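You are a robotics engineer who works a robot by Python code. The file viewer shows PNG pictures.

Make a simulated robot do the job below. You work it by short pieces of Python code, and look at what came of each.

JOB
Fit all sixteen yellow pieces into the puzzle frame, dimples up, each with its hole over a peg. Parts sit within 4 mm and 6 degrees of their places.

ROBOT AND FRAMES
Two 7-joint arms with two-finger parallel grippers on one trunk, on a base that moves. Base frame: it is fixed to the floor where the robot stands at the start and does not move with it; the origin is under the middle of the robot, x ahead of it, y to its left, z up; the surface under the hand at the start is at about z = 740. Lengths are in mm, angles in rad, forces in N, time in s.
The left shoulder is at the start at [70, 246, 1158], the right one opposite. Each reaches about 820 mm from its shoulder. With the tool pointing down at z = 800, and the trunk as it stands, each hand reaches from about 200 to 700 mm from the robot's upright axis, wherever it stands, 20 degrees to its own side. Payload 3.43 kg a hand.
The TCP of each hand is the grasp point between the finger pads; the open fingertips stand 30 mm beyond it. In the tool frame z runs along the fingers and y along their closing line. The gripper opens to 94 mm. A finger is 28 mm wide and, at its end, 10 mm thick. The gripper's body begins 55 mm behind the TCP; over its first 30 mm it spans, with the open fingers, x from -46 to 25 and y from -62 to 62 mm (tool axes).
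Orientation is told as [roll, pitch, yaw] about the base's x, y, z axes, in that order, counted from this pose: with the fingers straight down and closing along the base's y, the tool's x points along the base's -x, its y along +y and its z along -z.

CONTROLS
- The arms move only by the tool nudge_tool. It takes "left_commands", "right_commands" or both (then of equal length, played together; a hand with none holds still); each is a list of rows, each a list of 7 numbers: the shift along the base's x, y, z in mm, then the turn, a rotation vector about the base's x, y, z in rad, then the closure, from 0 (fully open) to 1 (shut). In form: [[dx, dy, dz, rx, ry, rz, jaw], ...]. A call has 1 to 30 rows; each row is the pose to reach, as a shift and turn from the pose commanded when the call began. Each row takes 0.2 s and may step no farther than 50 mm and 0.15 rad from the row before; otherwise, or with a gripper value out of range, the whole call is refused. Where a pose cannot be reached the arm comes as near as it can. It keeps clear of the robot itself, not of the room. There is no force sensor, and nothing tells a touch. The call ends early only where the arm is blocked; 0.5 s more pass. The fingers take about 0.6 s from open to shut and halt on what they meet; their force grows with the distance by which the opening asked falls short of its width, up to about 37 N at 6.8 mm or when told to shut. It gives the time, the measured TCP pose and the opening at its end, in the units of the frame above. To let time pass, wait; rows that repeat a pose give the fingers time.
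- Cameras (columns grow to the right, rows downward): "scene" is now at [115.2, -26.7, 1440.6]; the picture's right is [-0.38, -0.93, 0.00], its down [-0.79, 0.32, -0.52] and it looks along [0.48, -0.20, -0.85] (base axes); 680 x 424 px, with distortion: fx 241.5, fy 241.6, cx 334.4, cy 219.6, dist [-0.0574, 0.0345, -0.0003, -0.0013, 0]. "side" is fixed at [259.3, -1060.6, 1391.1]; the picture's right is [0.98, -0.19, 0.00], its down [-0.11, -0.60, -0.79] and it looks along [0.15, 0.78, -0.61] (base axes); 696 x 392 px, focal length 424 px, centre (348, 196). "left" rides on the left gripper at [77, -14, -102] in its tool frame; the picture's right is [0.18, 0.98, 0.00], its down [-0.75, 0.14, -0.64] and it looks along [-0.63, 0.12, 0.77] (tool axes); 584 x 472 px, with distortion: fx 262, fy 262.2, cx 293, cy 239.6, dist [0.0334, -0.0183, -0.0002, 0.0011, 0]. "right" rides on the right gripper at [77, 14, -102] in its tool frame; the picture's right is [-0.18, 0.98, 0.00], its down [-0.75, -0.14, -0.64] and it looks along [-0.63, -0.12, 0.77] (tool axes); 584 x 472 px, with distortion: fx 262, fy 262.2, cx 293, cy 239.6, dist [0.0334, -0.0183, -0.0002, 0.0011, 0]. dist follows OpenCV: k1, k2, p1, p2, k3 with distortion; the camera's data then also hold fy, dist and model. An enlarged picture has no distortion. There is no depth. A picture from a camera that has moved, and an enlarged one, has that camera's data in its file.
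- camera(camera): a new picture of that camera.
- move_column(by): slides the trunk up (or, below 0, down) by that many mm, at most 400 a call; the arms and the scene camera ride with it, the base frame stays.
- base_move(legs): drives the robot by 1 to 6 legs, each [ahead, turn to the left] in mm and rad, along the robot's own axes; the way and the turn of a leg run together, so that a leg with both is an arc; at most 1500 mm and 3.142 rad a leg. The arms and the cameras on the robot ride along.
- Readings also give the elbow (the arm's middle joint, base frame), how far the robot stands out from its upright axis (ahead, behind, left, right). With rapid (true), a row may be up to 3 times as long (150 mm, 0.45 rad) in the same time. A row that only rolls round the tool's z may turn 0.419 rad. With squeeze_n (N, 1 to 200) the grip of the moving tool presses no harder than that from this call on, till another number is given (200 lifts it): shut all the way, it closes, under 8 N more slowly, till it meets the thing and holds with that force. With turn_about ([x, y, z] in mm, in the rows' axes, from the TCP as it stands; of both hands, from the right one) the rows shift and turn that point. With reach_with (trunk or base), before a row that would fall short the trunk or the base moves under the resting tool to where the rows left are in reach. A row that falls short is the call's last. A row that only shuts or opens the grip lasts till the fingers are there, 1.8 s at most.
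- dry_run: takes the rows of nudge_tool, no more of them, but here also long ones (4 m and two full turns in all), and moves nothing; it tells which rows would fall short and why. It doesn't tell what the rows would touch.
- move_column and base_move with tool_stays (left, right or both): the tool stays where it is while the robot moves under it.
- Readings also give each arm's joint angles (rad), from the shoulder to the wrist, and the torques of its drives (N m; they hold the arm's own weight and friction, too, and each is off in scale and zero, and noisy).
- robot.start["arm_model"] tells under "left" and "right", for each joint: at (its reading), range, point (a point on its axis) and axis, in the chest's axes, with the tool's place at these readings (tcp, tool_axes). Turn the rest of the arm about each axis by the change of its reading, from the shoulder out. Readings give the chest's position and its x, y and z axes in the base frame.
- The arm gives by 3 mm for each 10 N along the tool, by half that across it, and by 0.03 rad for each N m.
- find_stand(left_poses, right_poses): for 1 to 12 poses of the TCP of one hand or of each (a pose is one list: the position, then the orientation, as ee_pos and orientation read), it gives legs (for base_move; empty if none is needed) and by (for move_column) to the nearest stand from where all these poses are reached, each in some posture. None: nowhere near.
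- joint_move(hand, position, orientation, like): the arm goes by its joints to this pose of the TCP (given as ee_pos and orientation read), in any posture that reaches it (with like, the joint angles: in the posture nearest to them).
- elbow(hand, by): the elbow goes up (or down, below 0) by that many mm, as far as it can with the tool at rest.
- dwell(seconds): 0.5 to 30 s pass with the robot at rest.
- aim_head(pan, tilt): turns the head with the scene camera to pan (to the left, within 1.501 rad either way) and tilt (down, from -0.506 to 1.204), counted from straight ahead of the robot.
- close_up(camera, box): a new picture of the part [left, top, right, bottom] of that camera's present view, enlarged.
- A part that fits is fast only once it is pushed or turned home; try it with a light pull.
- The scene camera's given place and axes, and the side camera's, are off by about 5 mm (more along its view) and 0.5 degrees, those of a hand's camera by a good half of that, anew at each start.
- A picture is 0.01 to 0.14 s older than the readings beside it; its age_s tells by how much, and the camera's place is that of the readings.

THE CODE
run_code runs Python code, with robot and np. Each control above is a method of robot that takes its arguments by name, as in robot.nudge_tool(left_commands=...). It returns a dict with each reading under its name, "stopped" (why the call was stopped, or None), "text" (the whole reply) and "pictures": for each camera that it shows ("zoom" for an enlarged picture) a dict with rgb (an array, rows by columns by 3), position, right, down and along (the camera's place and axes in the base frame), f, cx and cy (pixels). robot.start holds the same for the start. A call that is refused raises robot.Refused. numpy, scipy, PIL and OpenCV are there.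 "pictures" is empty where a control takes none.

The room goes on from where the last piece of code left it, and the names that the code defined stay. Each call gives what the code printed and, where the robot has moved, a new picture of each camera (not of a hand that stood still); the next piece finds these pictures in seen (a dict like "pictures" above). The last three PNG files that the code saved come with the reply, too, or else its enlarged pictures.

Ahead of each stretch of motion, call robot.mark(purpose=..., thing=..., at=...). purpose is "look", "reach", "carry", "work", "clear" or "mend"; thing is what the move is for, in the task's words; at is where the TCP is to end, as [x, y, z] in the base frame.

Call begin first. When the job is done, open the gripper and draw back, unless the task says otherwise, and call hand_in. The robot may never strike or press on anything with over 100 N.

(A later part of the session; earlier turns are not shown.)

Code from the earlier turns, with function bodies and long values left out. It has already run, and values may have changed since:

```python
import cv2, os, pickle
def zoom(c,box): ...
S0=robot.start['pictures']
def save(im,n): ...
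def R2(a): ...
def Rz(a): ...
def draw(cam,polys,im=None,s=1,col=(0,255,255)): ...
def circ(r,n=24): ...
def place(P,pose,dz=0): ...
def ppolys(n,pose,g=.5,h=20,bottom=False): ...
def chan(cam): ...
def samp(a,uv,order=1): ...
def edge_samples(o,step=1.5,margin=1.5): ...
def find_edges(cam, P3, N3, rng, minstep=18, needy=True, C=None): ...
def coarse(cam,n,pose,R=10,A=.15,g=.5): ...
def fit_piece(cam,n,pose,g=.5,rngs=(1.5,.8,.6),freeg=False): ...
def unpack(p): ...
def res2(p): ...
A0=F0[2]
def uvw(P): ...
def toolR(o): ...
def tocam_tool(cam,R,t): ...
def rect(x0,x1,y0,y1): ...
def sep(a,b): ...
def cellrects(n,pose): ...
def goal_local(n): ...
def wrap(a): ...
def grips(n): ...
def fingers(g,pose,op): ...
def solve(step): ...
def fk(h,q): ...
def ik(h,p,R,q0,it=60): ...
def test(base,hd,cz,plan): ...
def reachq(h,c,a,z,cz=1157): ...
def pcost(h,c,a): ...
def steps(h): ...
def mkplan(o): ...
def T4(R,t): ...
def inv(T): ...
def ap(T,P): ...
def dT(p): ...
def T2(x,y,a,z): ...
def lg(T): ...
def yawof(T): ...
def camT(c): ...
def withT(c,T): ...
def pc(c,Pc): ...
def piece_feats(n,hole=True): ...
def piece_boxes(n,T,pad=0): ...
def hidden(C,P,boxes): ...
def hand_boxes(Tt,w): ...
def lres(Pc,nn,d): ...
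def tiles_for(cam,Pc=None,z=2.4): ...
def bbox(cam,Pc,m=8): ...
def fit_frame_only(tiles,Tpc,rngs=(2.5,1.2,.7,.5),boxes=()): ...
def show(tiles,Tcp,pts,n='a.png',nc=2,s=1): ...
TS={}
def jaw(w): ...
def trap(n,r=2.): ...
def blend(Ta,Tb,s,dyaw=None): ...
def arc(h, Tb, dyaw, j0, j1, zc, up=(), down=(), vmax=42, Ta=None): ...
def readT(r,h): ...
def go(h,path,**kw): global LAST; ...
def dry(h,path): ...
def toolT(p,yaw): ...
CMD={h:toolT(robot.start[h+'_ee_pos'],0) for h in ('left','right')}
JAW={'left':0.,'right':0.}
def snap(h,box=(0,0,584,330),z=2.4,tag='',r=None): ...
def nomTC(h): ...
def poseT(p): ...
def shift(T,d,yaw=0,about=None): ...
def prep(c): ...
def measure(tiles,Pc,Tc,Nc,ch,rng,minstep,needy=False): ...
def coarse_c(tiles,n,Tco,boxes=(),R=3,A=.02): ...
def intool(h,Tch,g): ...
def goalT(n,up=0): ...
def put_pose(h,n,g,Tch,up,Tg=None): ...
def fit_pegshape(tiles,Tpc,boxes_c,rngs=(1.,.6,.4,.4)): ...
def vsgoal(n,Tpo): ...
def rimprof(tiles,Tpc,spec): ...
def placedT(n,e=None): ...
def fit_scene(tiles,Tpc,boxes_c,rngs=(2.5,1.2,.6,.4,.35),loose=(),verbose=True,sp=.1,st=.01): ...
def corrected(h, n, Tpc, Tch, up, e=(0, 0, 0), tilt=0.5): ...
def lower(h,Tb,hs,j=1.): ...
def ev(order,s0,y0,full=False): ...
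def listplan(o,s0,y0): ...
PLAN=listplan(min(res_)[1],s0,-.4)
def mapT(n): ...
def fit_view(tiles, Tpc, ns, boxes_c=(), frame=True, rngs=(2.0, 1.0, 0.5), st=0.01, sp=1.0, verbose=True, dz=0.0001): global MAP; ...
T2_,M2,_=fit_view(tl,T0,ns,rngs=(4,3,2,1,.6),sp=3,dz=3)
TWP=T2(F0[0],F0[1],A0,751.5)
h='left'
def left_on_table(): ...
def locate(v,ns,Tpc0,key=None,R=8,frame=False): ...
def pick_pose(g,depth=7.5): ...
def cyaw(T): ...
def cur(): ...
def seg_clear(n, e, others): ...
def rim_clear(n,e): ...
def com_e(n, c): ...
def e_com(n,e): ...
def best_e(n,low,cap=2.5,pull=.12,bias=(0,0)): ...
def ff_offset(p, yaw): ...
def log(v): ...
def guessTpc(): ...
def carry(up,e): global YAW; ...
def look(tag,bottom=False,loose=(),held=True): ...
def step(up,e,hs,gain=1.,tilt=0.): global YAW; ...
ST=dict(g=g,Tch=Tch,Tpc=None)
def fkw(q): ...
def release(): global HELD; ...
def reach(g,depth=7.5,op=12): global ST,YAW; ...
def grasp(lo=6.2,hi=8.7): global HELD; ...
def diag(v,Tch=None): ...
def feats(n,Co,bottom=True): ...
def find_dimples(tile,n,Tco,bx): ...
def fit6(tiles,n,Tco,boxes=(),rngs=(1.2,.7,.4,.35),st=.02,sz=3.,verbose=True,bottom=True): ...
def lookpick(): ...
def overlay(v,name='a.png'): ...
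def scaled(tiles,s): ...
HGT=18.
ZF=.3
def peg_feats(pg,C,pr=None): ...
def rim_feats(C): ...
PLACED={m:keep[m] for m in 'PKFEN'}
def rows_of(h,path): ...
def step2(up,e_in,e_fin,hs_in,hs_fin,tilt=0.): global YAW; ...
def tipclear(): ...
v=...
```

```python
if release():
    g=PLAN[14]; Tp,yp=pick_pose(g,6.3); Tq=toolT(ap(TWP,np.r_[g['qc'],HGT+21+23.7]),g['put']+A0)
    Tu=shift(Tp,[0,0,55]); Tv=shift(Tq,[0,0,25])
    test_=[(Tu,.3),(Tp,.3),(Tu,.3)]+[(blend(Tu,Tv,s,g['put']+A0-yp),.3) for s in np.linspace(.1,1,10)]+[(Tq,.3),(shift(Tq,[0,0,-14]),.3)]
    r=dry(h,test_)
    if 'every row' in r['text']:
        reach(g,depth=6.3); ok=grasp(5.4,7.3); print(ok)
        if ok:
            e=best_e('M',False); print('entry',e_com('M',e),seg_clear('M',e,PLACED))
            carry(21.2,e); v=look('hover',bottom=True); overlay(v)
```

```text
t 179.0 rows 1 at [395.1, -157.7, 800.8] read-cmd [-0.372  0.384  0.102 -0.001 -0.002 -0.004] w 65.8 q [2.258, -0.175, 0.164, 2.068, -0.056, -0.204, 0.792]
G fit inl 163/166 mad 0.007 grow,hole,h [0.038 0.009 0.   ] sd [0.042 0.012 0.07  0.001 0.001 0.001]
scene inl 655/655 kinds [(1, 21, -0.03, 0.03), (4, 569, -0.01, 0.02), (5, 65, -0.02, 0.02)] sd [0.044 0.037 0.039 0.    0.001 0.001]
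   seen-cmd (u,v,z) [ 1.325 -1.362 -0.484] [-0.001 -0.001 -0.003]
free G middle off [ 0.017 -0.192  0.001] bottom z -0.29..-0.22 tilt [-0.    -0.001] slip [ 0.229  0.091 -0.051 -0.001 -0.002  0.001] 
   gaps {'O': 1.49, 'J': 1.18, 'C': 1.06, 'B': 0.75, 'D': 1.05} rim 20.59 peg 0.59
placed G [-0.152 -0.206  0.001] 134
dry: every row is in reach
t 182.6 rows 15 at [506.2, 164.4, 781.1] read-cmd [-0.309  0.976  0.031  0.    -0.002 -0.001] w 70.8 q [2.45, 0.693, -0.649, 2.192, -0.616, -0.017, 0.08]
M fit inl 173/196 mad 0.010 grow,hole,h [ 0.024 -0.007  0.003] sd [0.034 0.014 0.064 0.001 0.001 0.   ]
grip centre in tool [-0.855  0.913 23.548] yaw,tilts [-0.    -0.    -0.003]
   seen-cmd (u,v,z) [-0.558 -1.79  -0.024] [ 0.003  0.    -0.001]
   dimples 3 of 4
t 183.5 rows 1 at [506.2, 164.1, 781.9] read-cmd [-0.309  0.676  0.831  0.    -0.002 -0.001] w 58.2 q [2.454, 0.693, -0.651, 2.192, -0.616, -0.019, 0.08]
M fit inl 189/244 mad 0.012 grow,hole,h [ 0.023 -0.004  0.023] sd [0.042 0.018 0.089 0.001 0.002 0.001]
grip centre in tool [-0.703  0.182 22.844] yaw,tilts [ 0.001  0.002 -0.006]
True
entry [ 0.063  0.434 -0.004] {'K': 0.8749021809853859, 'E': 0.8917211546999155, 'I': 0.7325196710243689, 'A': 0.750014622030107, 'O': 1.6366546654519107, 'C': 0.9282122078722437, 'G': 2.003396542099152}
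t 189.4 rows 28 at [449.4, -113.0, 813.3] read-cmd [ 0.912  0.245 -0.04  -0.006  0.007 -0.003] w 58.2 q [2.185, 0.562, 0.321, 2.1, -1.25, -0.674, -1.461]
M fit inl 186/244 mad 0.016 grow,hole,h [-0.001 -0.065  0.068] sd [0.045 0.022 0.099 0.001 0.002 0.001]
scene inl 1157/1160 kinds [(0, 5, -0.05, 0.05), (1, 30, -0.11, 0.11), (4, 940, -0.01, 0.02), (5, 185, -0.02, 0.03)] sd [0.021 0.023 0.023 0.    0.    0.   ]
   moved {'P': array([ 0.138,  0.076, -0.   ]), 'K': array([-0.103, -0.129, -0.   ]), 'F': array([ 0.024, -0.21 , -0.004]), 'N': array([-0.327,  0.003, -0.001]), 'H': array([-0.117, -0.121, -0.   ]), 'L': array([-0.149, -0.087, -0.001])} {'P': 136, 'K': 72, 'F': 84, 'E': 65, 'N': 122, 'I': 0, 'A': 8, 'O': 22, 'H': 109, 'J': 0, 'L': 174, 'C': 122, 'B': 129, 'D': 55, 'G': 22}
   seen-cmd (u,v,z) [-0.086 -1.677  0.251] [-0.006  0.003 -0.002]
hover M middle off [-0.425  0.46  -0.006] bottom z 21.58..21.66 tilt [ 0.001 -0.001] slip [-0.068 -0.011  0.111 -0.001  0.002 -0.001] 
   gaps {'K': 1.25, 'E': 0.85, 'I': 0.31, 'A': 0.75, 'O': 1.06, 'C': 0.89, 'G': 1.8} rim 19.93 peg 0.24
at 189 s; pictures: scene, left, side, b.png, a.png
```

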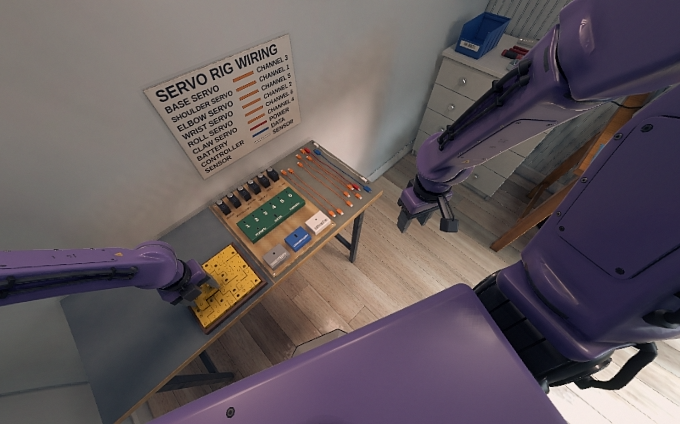

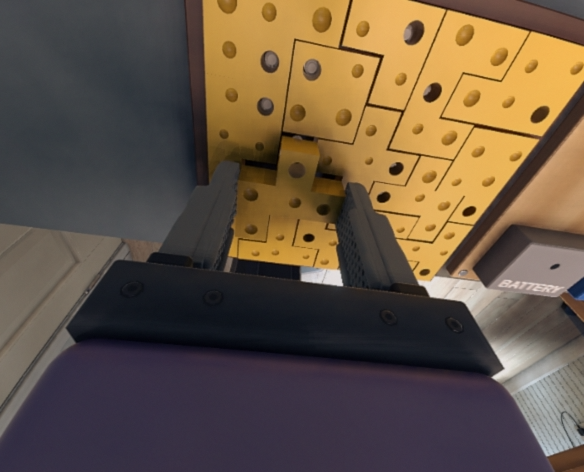

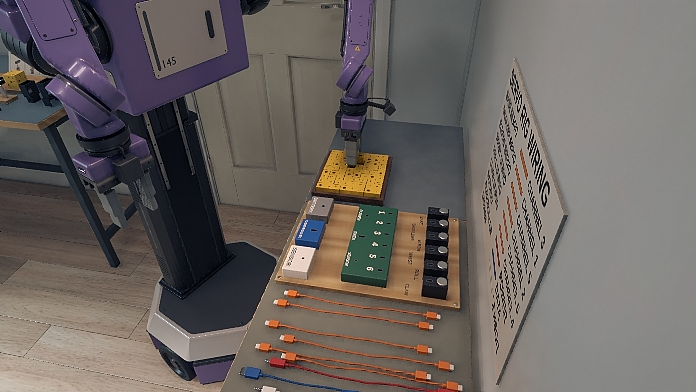

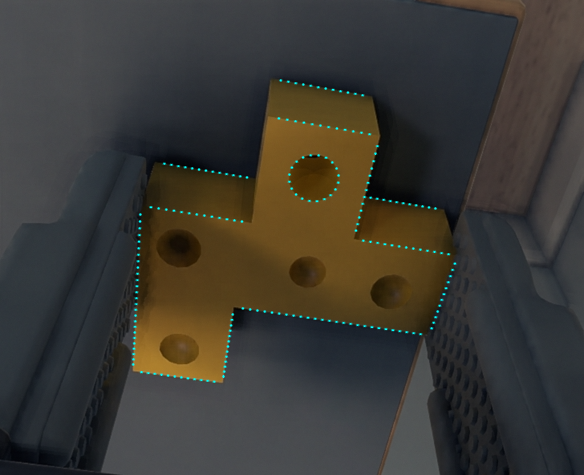

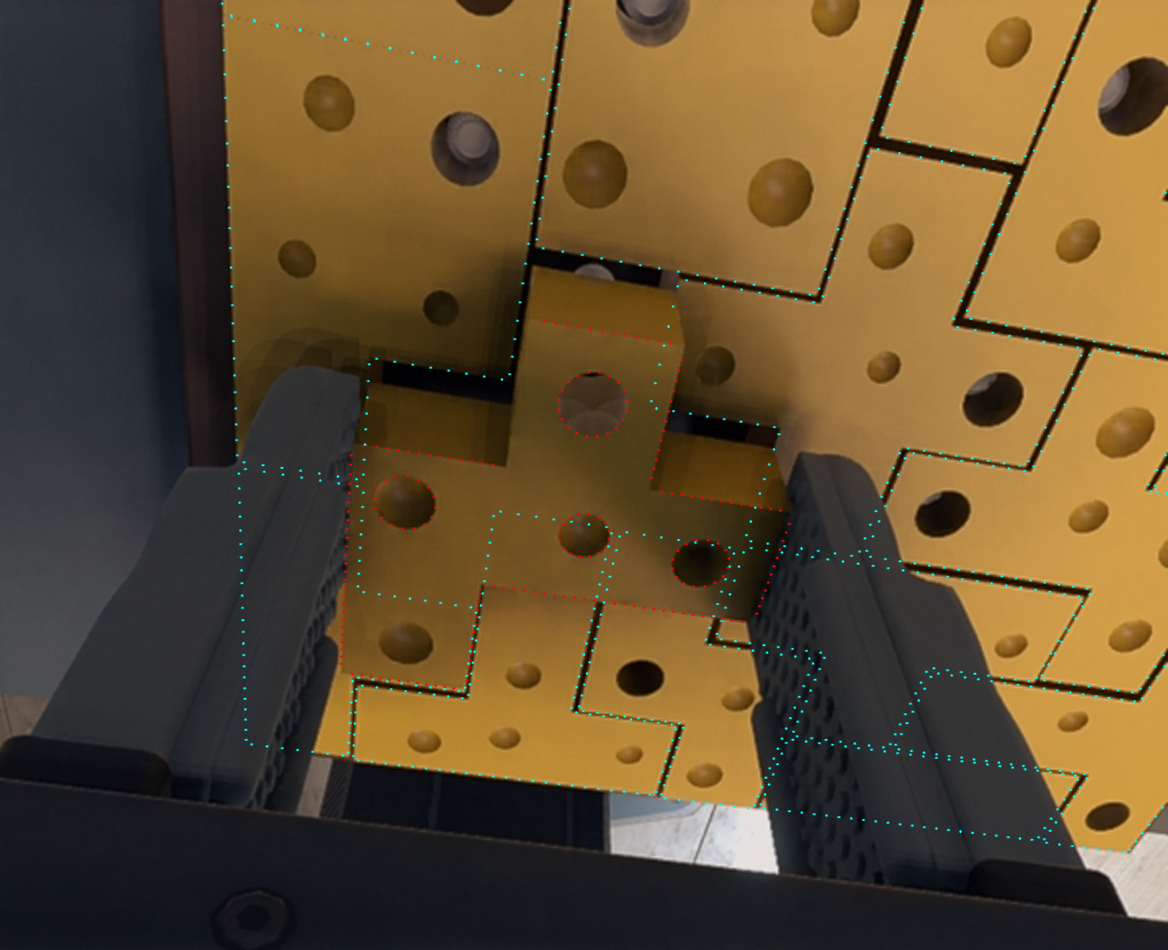

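```python
e=best_e('M',False); print('entry',e_com('M',e),seg_clear('M',e,PLACED))
c=e_com('M',e); step(19.2,com_e('M',(c[0]-.15,c[1],ST['e'][2])),(1,0,0)); v=look('near'); overlay(v)
```

```text
entry [ 0.046  0.451 -0.004] {'K': 0.7966415941258443, 'E': 0.8847701178206832, 'I': 0.7154240447457871, 'A': 0.7671024631978974, 'O': 1.6204644961020422, 'C': 0.9628371180726325, 'G': 2.0087026613821384}
   step [ 0.322 -0.008 -2.426] 0.0
t 190.1 rows 3 at [448.1, -113.1, 810.5] read-cmd [-0.685  0.271 -0.415 -0.006  0.007 -0.003] w 58.2 q [2.178, 0.559, 0.319, 2.096, -1.257, -0.667, -1.457]
M fit inl 147/208 mad 0.015 grow,hole,h [ 0.01  -0.063  0.   ] sd [0.051 0.023 0.11  0.001 0.002 0.001]
scene inl 1142/1144 kinds [(1, 28, -0.07, 0.07), (4, 937, -0.01, 0.02), (5, 179, -0.02, 0.03)] sd [0.026 0.024 0.022 0.    0.    0.   ]
   seen-cmd (u,v,z) [-0.156 -1.46   0.152] [-0.006  0.003 -0.002]
near M middle off [-0.213  0.631 -0.005] bottom z 19.00..19.07 tilt [-0.    -0.001] slip [ 0.039 -0.001 -0.062  0.001 -0.     0.001] 
   gaps {'K': 1.08, 'E': 0.72, 'I': 0.5, 'A': 0.96, 'O': 1.31, 'C': 1.13, 'G': 2.03} rim 19.79 peg 0.23
at 190 s; pictures: scene, side, a.png
```

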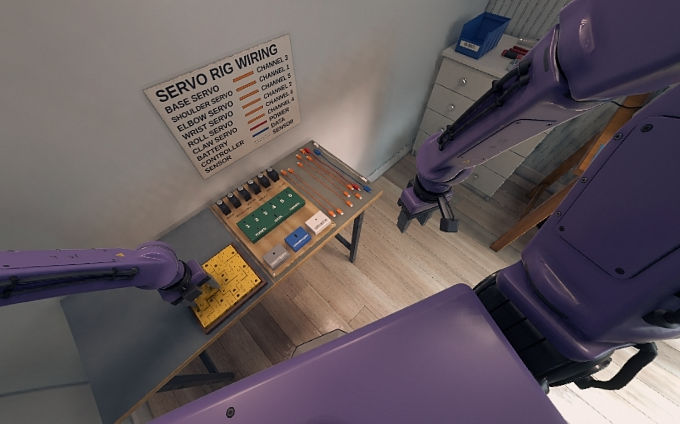

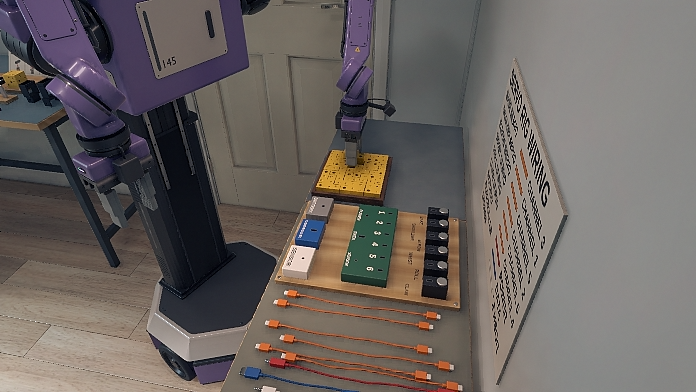

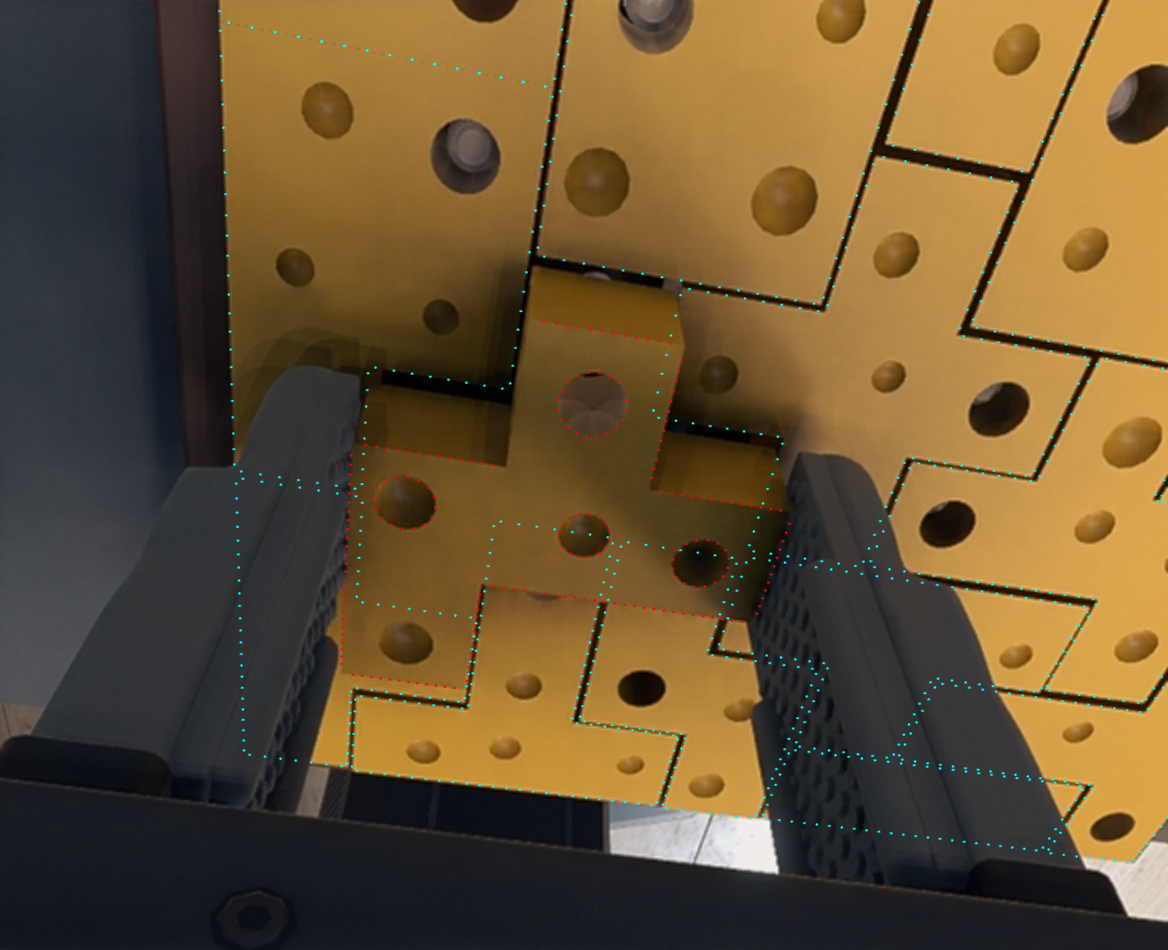

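```python
step(15.6,com_e('M',e_com('M',ST['e'])+[.12,-.05,0]),(1.8,0,0)); v=look('dip')
if ST['z'].max()<16.8 and np.ptp(ST['z'])<1.1:
    up=ST['z'].mean()-tipclear()+1.0; print(up)
    step(up,com_e('M',(0,.25,ST['e'][2])),(5.5,3,1,0),gain=.7); v=look('low'); print('tips over tops',tipclear())
overlay(v)
```

```text
step [ 0.121 -0.051 -3.437] 0.0
t 190.9 rows 3 at [448.0, -112.2, 807.1] read-cmd [-0.879  1.262 -0.378 -0.006  0.008 -0.003] w 58.2 q [2.166, 0.553, 0.319, 2.089, -1.265, -0.66, -1.454]
M fit inl 147/208 mad 0.017 grow,hole,h [ 0.011 -0.064  0.   ] sd [0.051 0.022 0.109 0.001 0.002 0.001]
scene inl 1149/1155 kinds [(1, 27, -0.07, 0.07), (4, 949, -0.01, 0.02), (5, 179, -0.02, 0.03)] sd [0.026 0.024 0.021 0.    0.    0.   ]
   seen-cmd (u,v,z) [-0.193 -1.342  0.049] [-0.006  0.003 -0.002]
dip M middle off [-0.154  0.712 -0.005] bottom z 15.50..15.51 tilt [-0. -0.] slip [-0.003 -0.003  0.004  0.    -0.     0.   ] 
   gaps {'K': 1.06, 'E': 0.64, 'I': 0.44, 'A': 1.04, 'O': 1.38, 'C': 1.26, 'G': 2.13} rim 19.72 peg 0.16
8.467093222203031
   step [ 0.108 -0.324 -7.038] 0.0
t 192.0 rows 4 at [449.7, -113.2, 800.9] read-cmd [ 0.84   0.603  0.461 -0.008  0.007 -0.003] w 58.2 q [2.143, 0.541, 0.319, 2.077, -1.285, -0.642, -1.442]
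M fit inl 153/208 mad 0.014 grow,hole,h [ 0.001 -0.067  0.   ] sd [0.049 0.021 0.106 0.001 0.002 0.001]
scene inl 1085/1091 kinds [(1, 24, -0.05, 0.05), (4, 884, -0.01, 0.02), (5, 183, -0.01, 0.03)] sd [0.028 0.024 0.022 0.    0.    0.   ]
   seen-cmd (u,v,z) [-0.451 -2.015  0.108] [-0.006  0.003 -0.002]
low M middle off [-0.276 -0.263 -0.007] bottom z 8.53..8.61 tilt [0.001 0.001] slip [-0.017  0.01   0.007 -0.001 -0.001 -0.001] 
   gaps {'K': 1.19, 'E': 1.58, 'I': 0.47, 'A': 0.08, 'O': 1.2, 'C': 0.27, 'G': 1.21} rim 20.65 peg 0.30
tips over tops 1.0584162862550741
at 192 s; pictures: scene, left, side, a.png
```

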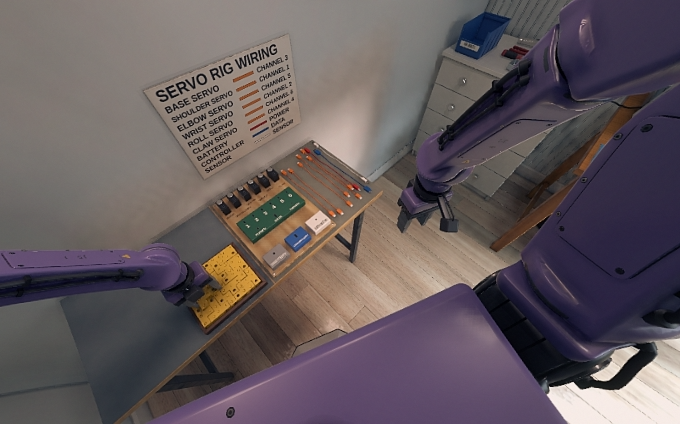

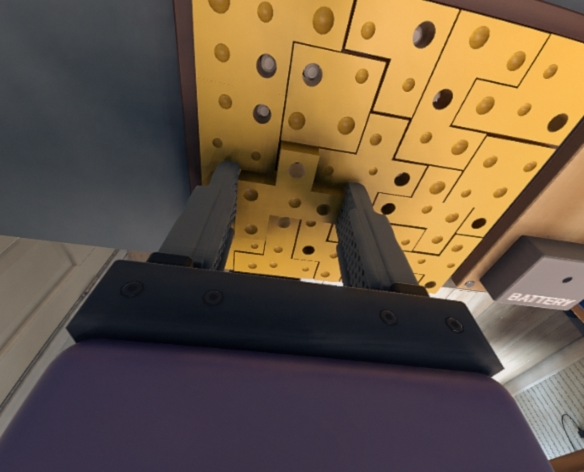

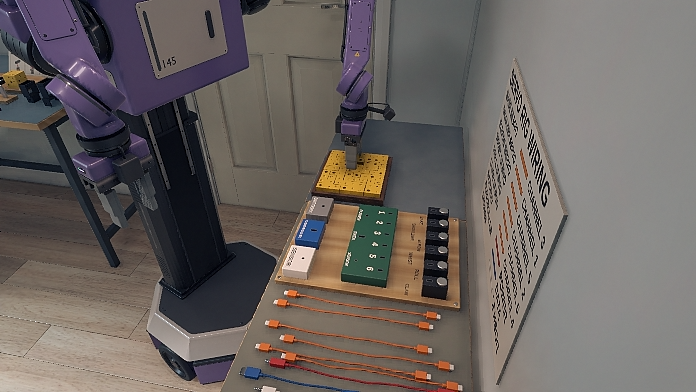

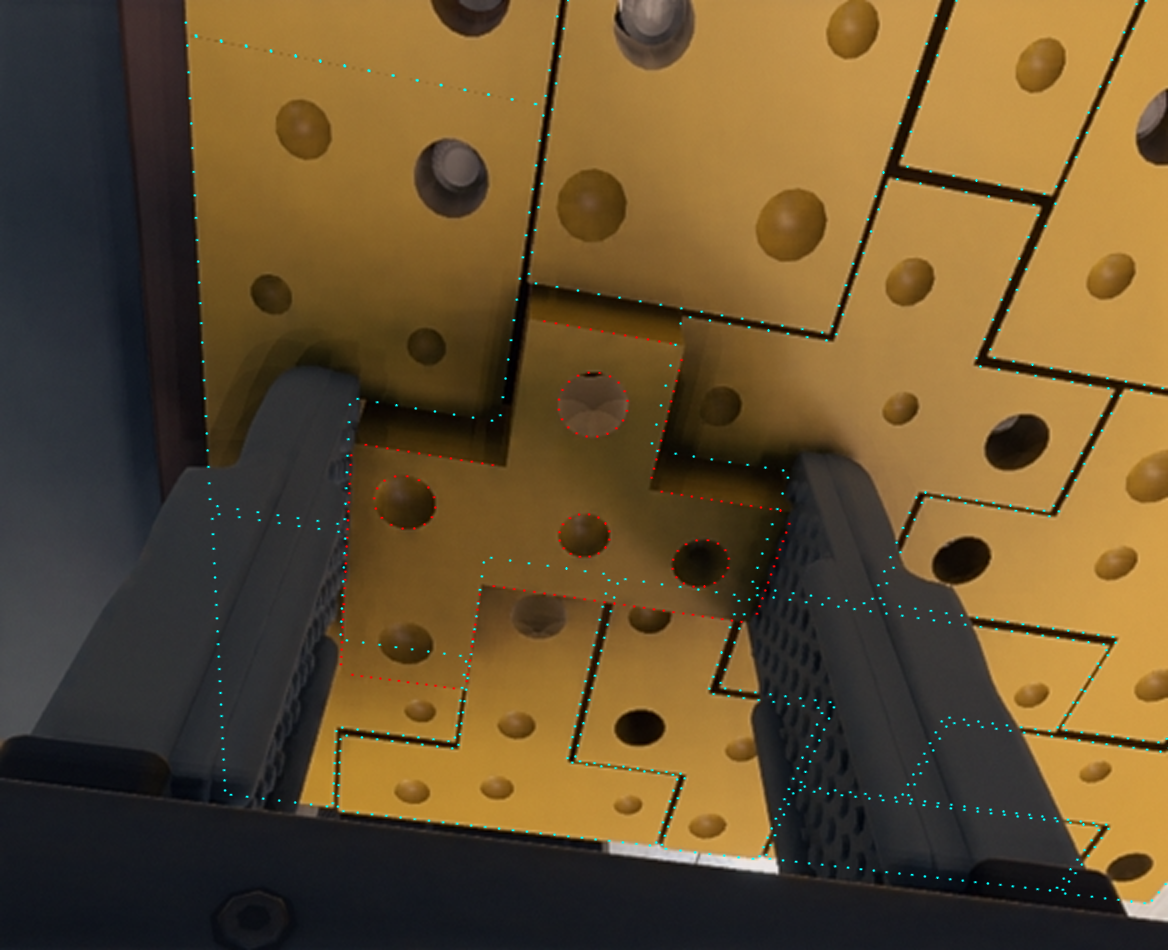

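```python
if release():
    p=np.r_[R2(A0)@np.array([520,190.]),940]; Tb=T4(CMD[h][:3,:3],p)
    path=arc(h,Tb,0.,JAW[h],0.,None,up=(6,28))
    r=dry(h,path)
    if 'every row' in r['text']:
        robot.mark(purpose='clear',thing='puzzle frame with all sixteen pieces',at=[float(x) for x in p])
        r=go(h,path)
        z1=zoom('scene',[165,230,278,340]); z2=zoom('side',[300,140,416,205]); save(cv2.resize(z1['rgb'],None,fx=2,fy=2,interpolation=cv2.INTER_CUBIC),'a.png'); save(cv2.resize(z2['rgb'],None,fx=2,fy=2,interpolation=cv2.INTER_CUBIC),'b.png')
```

```text
t 192.6 rows 1 at [449.6, -113.4, 800.8] read-cmd [ 0.74   0.403  0.361 -0.003 -0.002 -0.002] w 65.2 q [2.143, 0.531, 0.318, 2.077, -1.293, -0.641, -1.426]
M fit inl 180/195 mad 0.008 grow,hole,h [ 0.05  -0.046  0.   ] sd [0.033 0.014 0.063 0.001 0.001 0.   ]
scene inl 1111/1114 kinds [(1, 24, -0.03, 0.03), (4, 904, -0.01, 0.02), (5, 186, -0.01, 0.02)] sd [0.027 0.023 0.021 0.    0.    0.   ]
   seen-cmd (u,v,z) [-0.488 -2.161 -0.087] [ 0.    -0.003 -0.003]
free M middle off [-0.131 -0.009 -0.005] bottom z -0.38..-0.29 tilt [0.    0.001] slip [-0.009 -0.245 -0.291  0.006 -0.008  0.002] 
   gaps {'K': 1.09, 'E': 1.31, 'I': 0.58, 'A': 0.32, 'O': 1.4, 'C': 0.56, 'G': 1.51} rim 20.44 peg 0.61
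placed M [ 0.092  0.012 -0.005] 128
dry: every row is in reach
t 194.9 rows 9 at [551.4, -16.1, 939.5] read-cmd [-2.014 -0.847 -0.5   -0.005  0.004 -0.003] w 93.7 q [2.878, 0.963, -0.075, 2.114, -0.876, -1.143, -1.957]
at 195 s; pictures: scene, left, side, a.png, b.png
```

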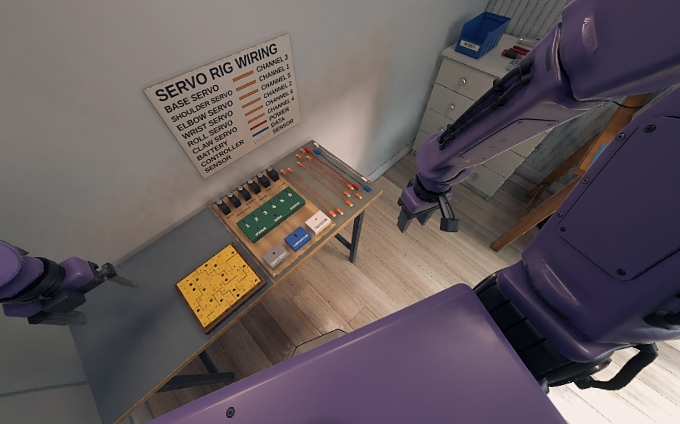

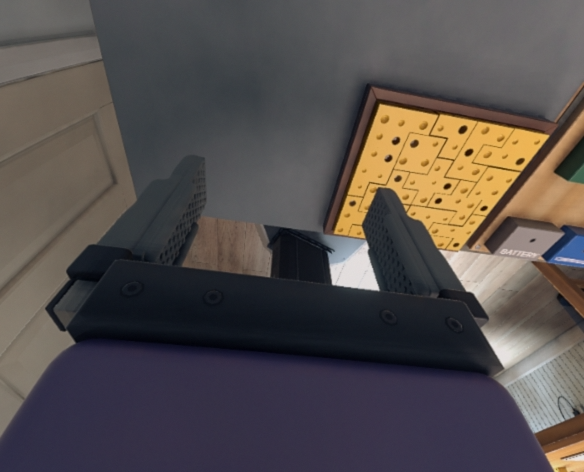

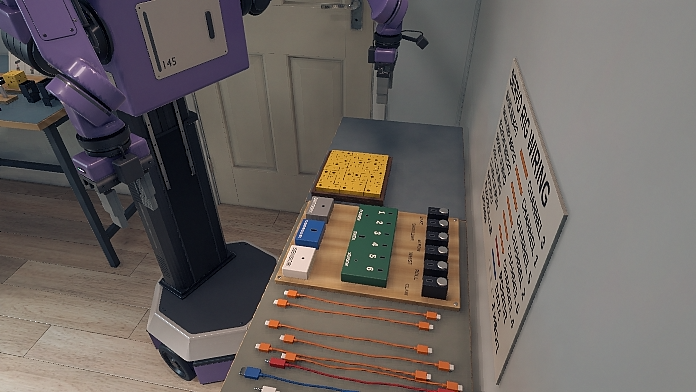

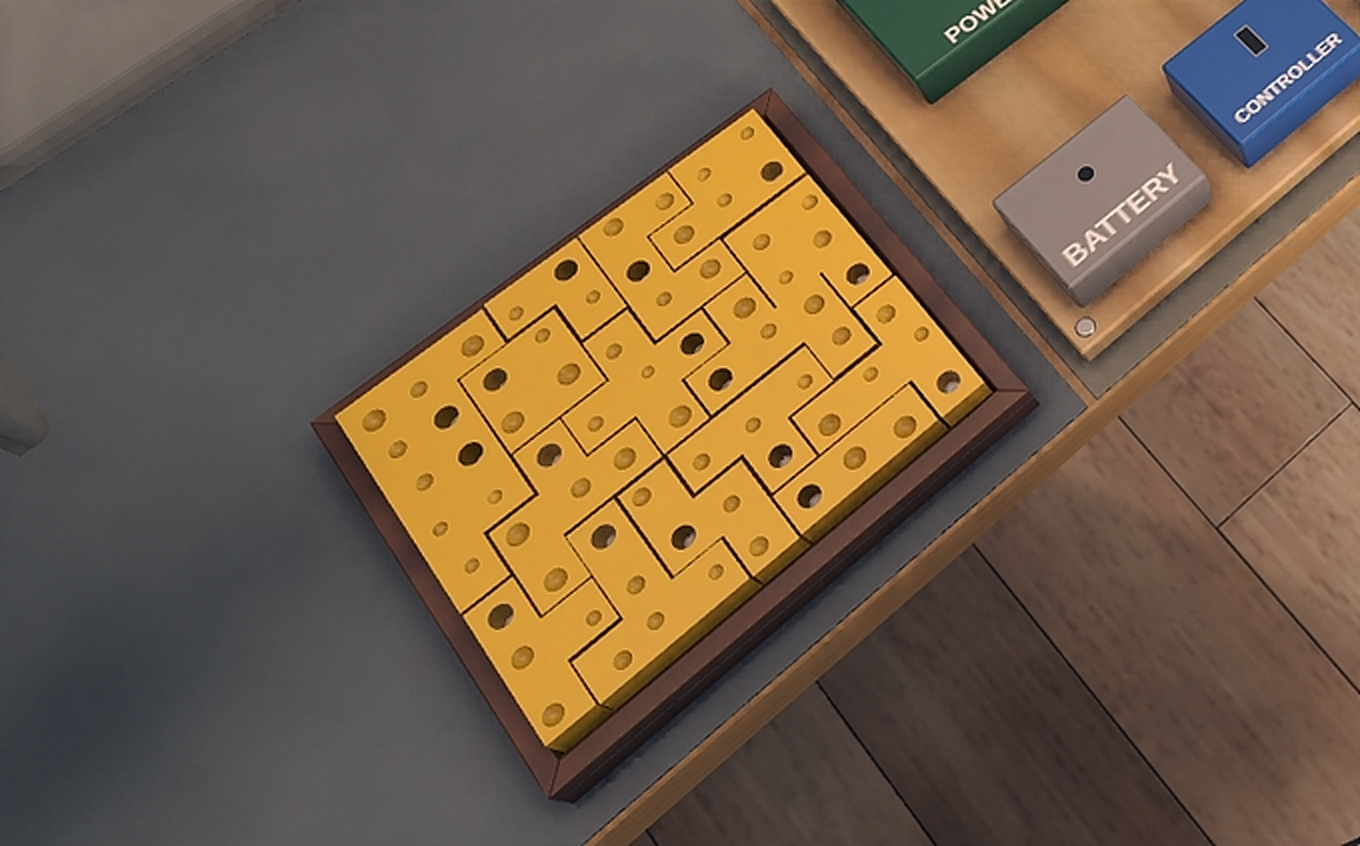

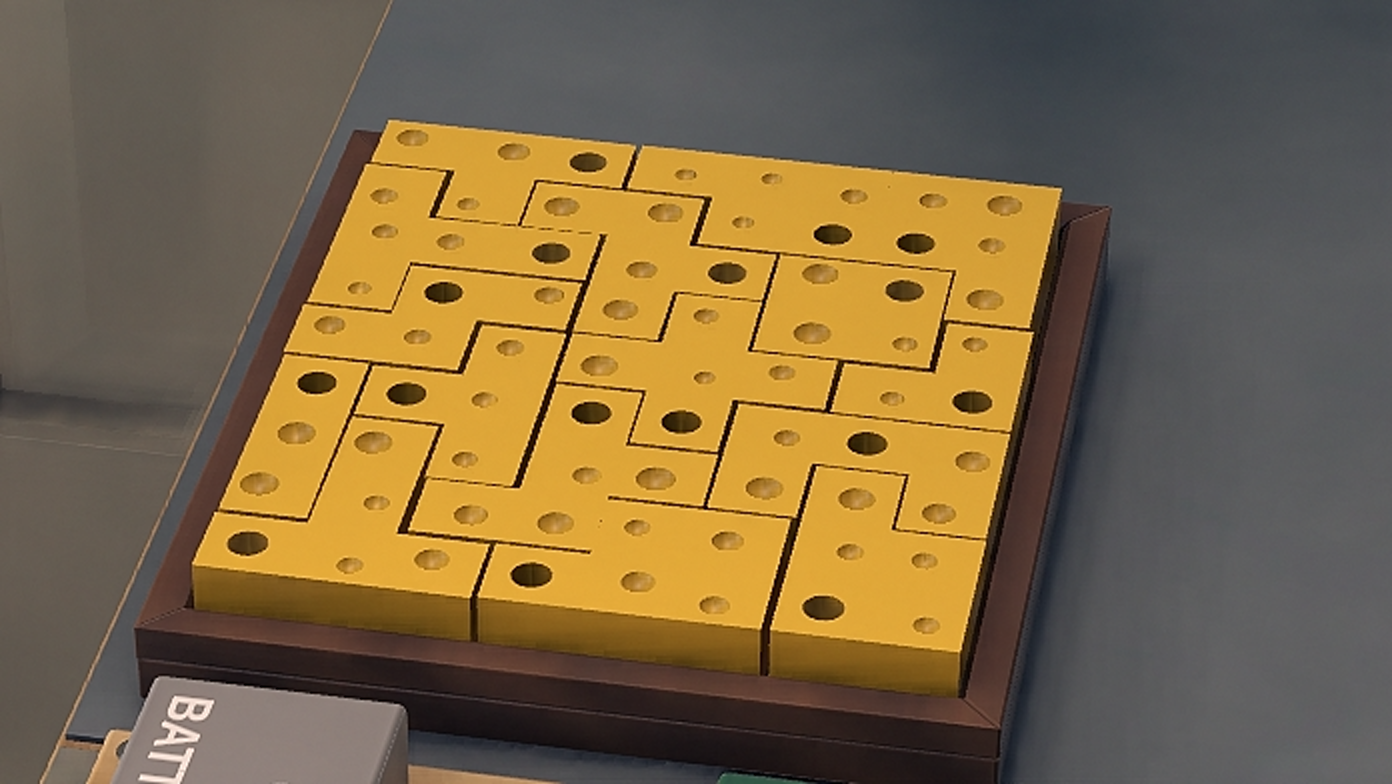

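```python
for cam,tl,T0 in (('scene',tiles_for('scene',(170,238,272,336),6),T2_),('side',[z2],TS['side'][1])):
    T0=T0.copy()
    if cam=='scene': T0[2,3]+=ZF
    Tq=inv(T0)@placedT('C'); T0=placedT('C')@inv(coarse_c(tl,'C',Tq,R=3,A=0))
    T,E,cnt=fit_scene(tl,T0,[],rngs=(1.5,.8,.5),loose=list(PLACED))
    print(cam,'largest offset %.2f mm, turn %.2f deg'%(max(np.hypot(*e[:2]) for e in E.values()),max(abs(np.degrees(e[2])) for e in E.values())),len(E),cnt)
print('frame shift seen from the side',lg(T@inv(TS['side'][1])))
save(np.hstack([S0['side']['rgb'],robot.camera(camera='side')['pictures']['side']['rgb']]),'a.png')
```

```text
scene inl 2107/2314 kinds [(1, 137, -0.02, 0.05), (4, 1857, 0.02, 0.04), (5, 320, -0.09, 0.09)] sd [0.056 0.021 0.082 0.    0.    0.   ]
scene largest offset 1.56 mm, turn 0.43 deg 16 {'P': 95, 'K': 102, 'F': 99, 'E': 120, 'N': 104, 'I': 131, 'A': 141, 'O': 134, 'H': 117, 'J': 103, 'L': 107, 'C': 144, 'B': 89, 'D': 103, 'G': 132, 'M': 136}
scene inl 2266/2424 kinds [(1, 51, -0.01, 0.03), (4, 2053, 0.02, 0.05), (5, 320, -0.09, 0.1)] sd [0.074 0.284 0.155 0.    0.    0.001]
side largest offset 1.55 mm, turn 0.57 deg 16 {'P': 134, 'K': 94, 'F': 102, 'E': 113, 'N': 143, 'I': 135, 'A': 128, 'O': 121, 'H': 118, 'J': 118, 'L': 140, 'C': 147, 'B': 137, 'D': 157, 'G': 144, 'M': 137}
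frame shift seen from the side [ 0.292 -0.979  1.538  0.005 -0.    -0.003]
at 195 s; pictures: a.png
```

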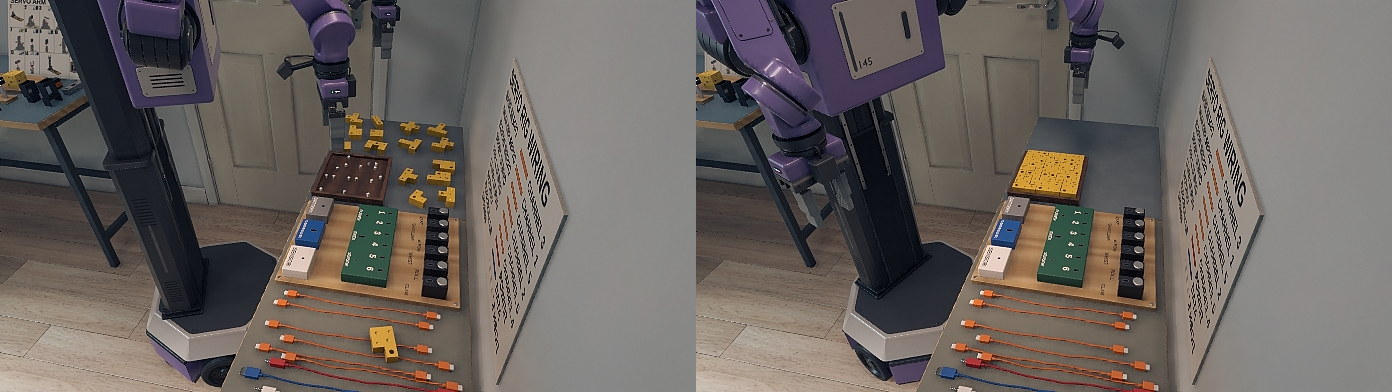

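Request:
hand_in()

```text
Handed in.
```

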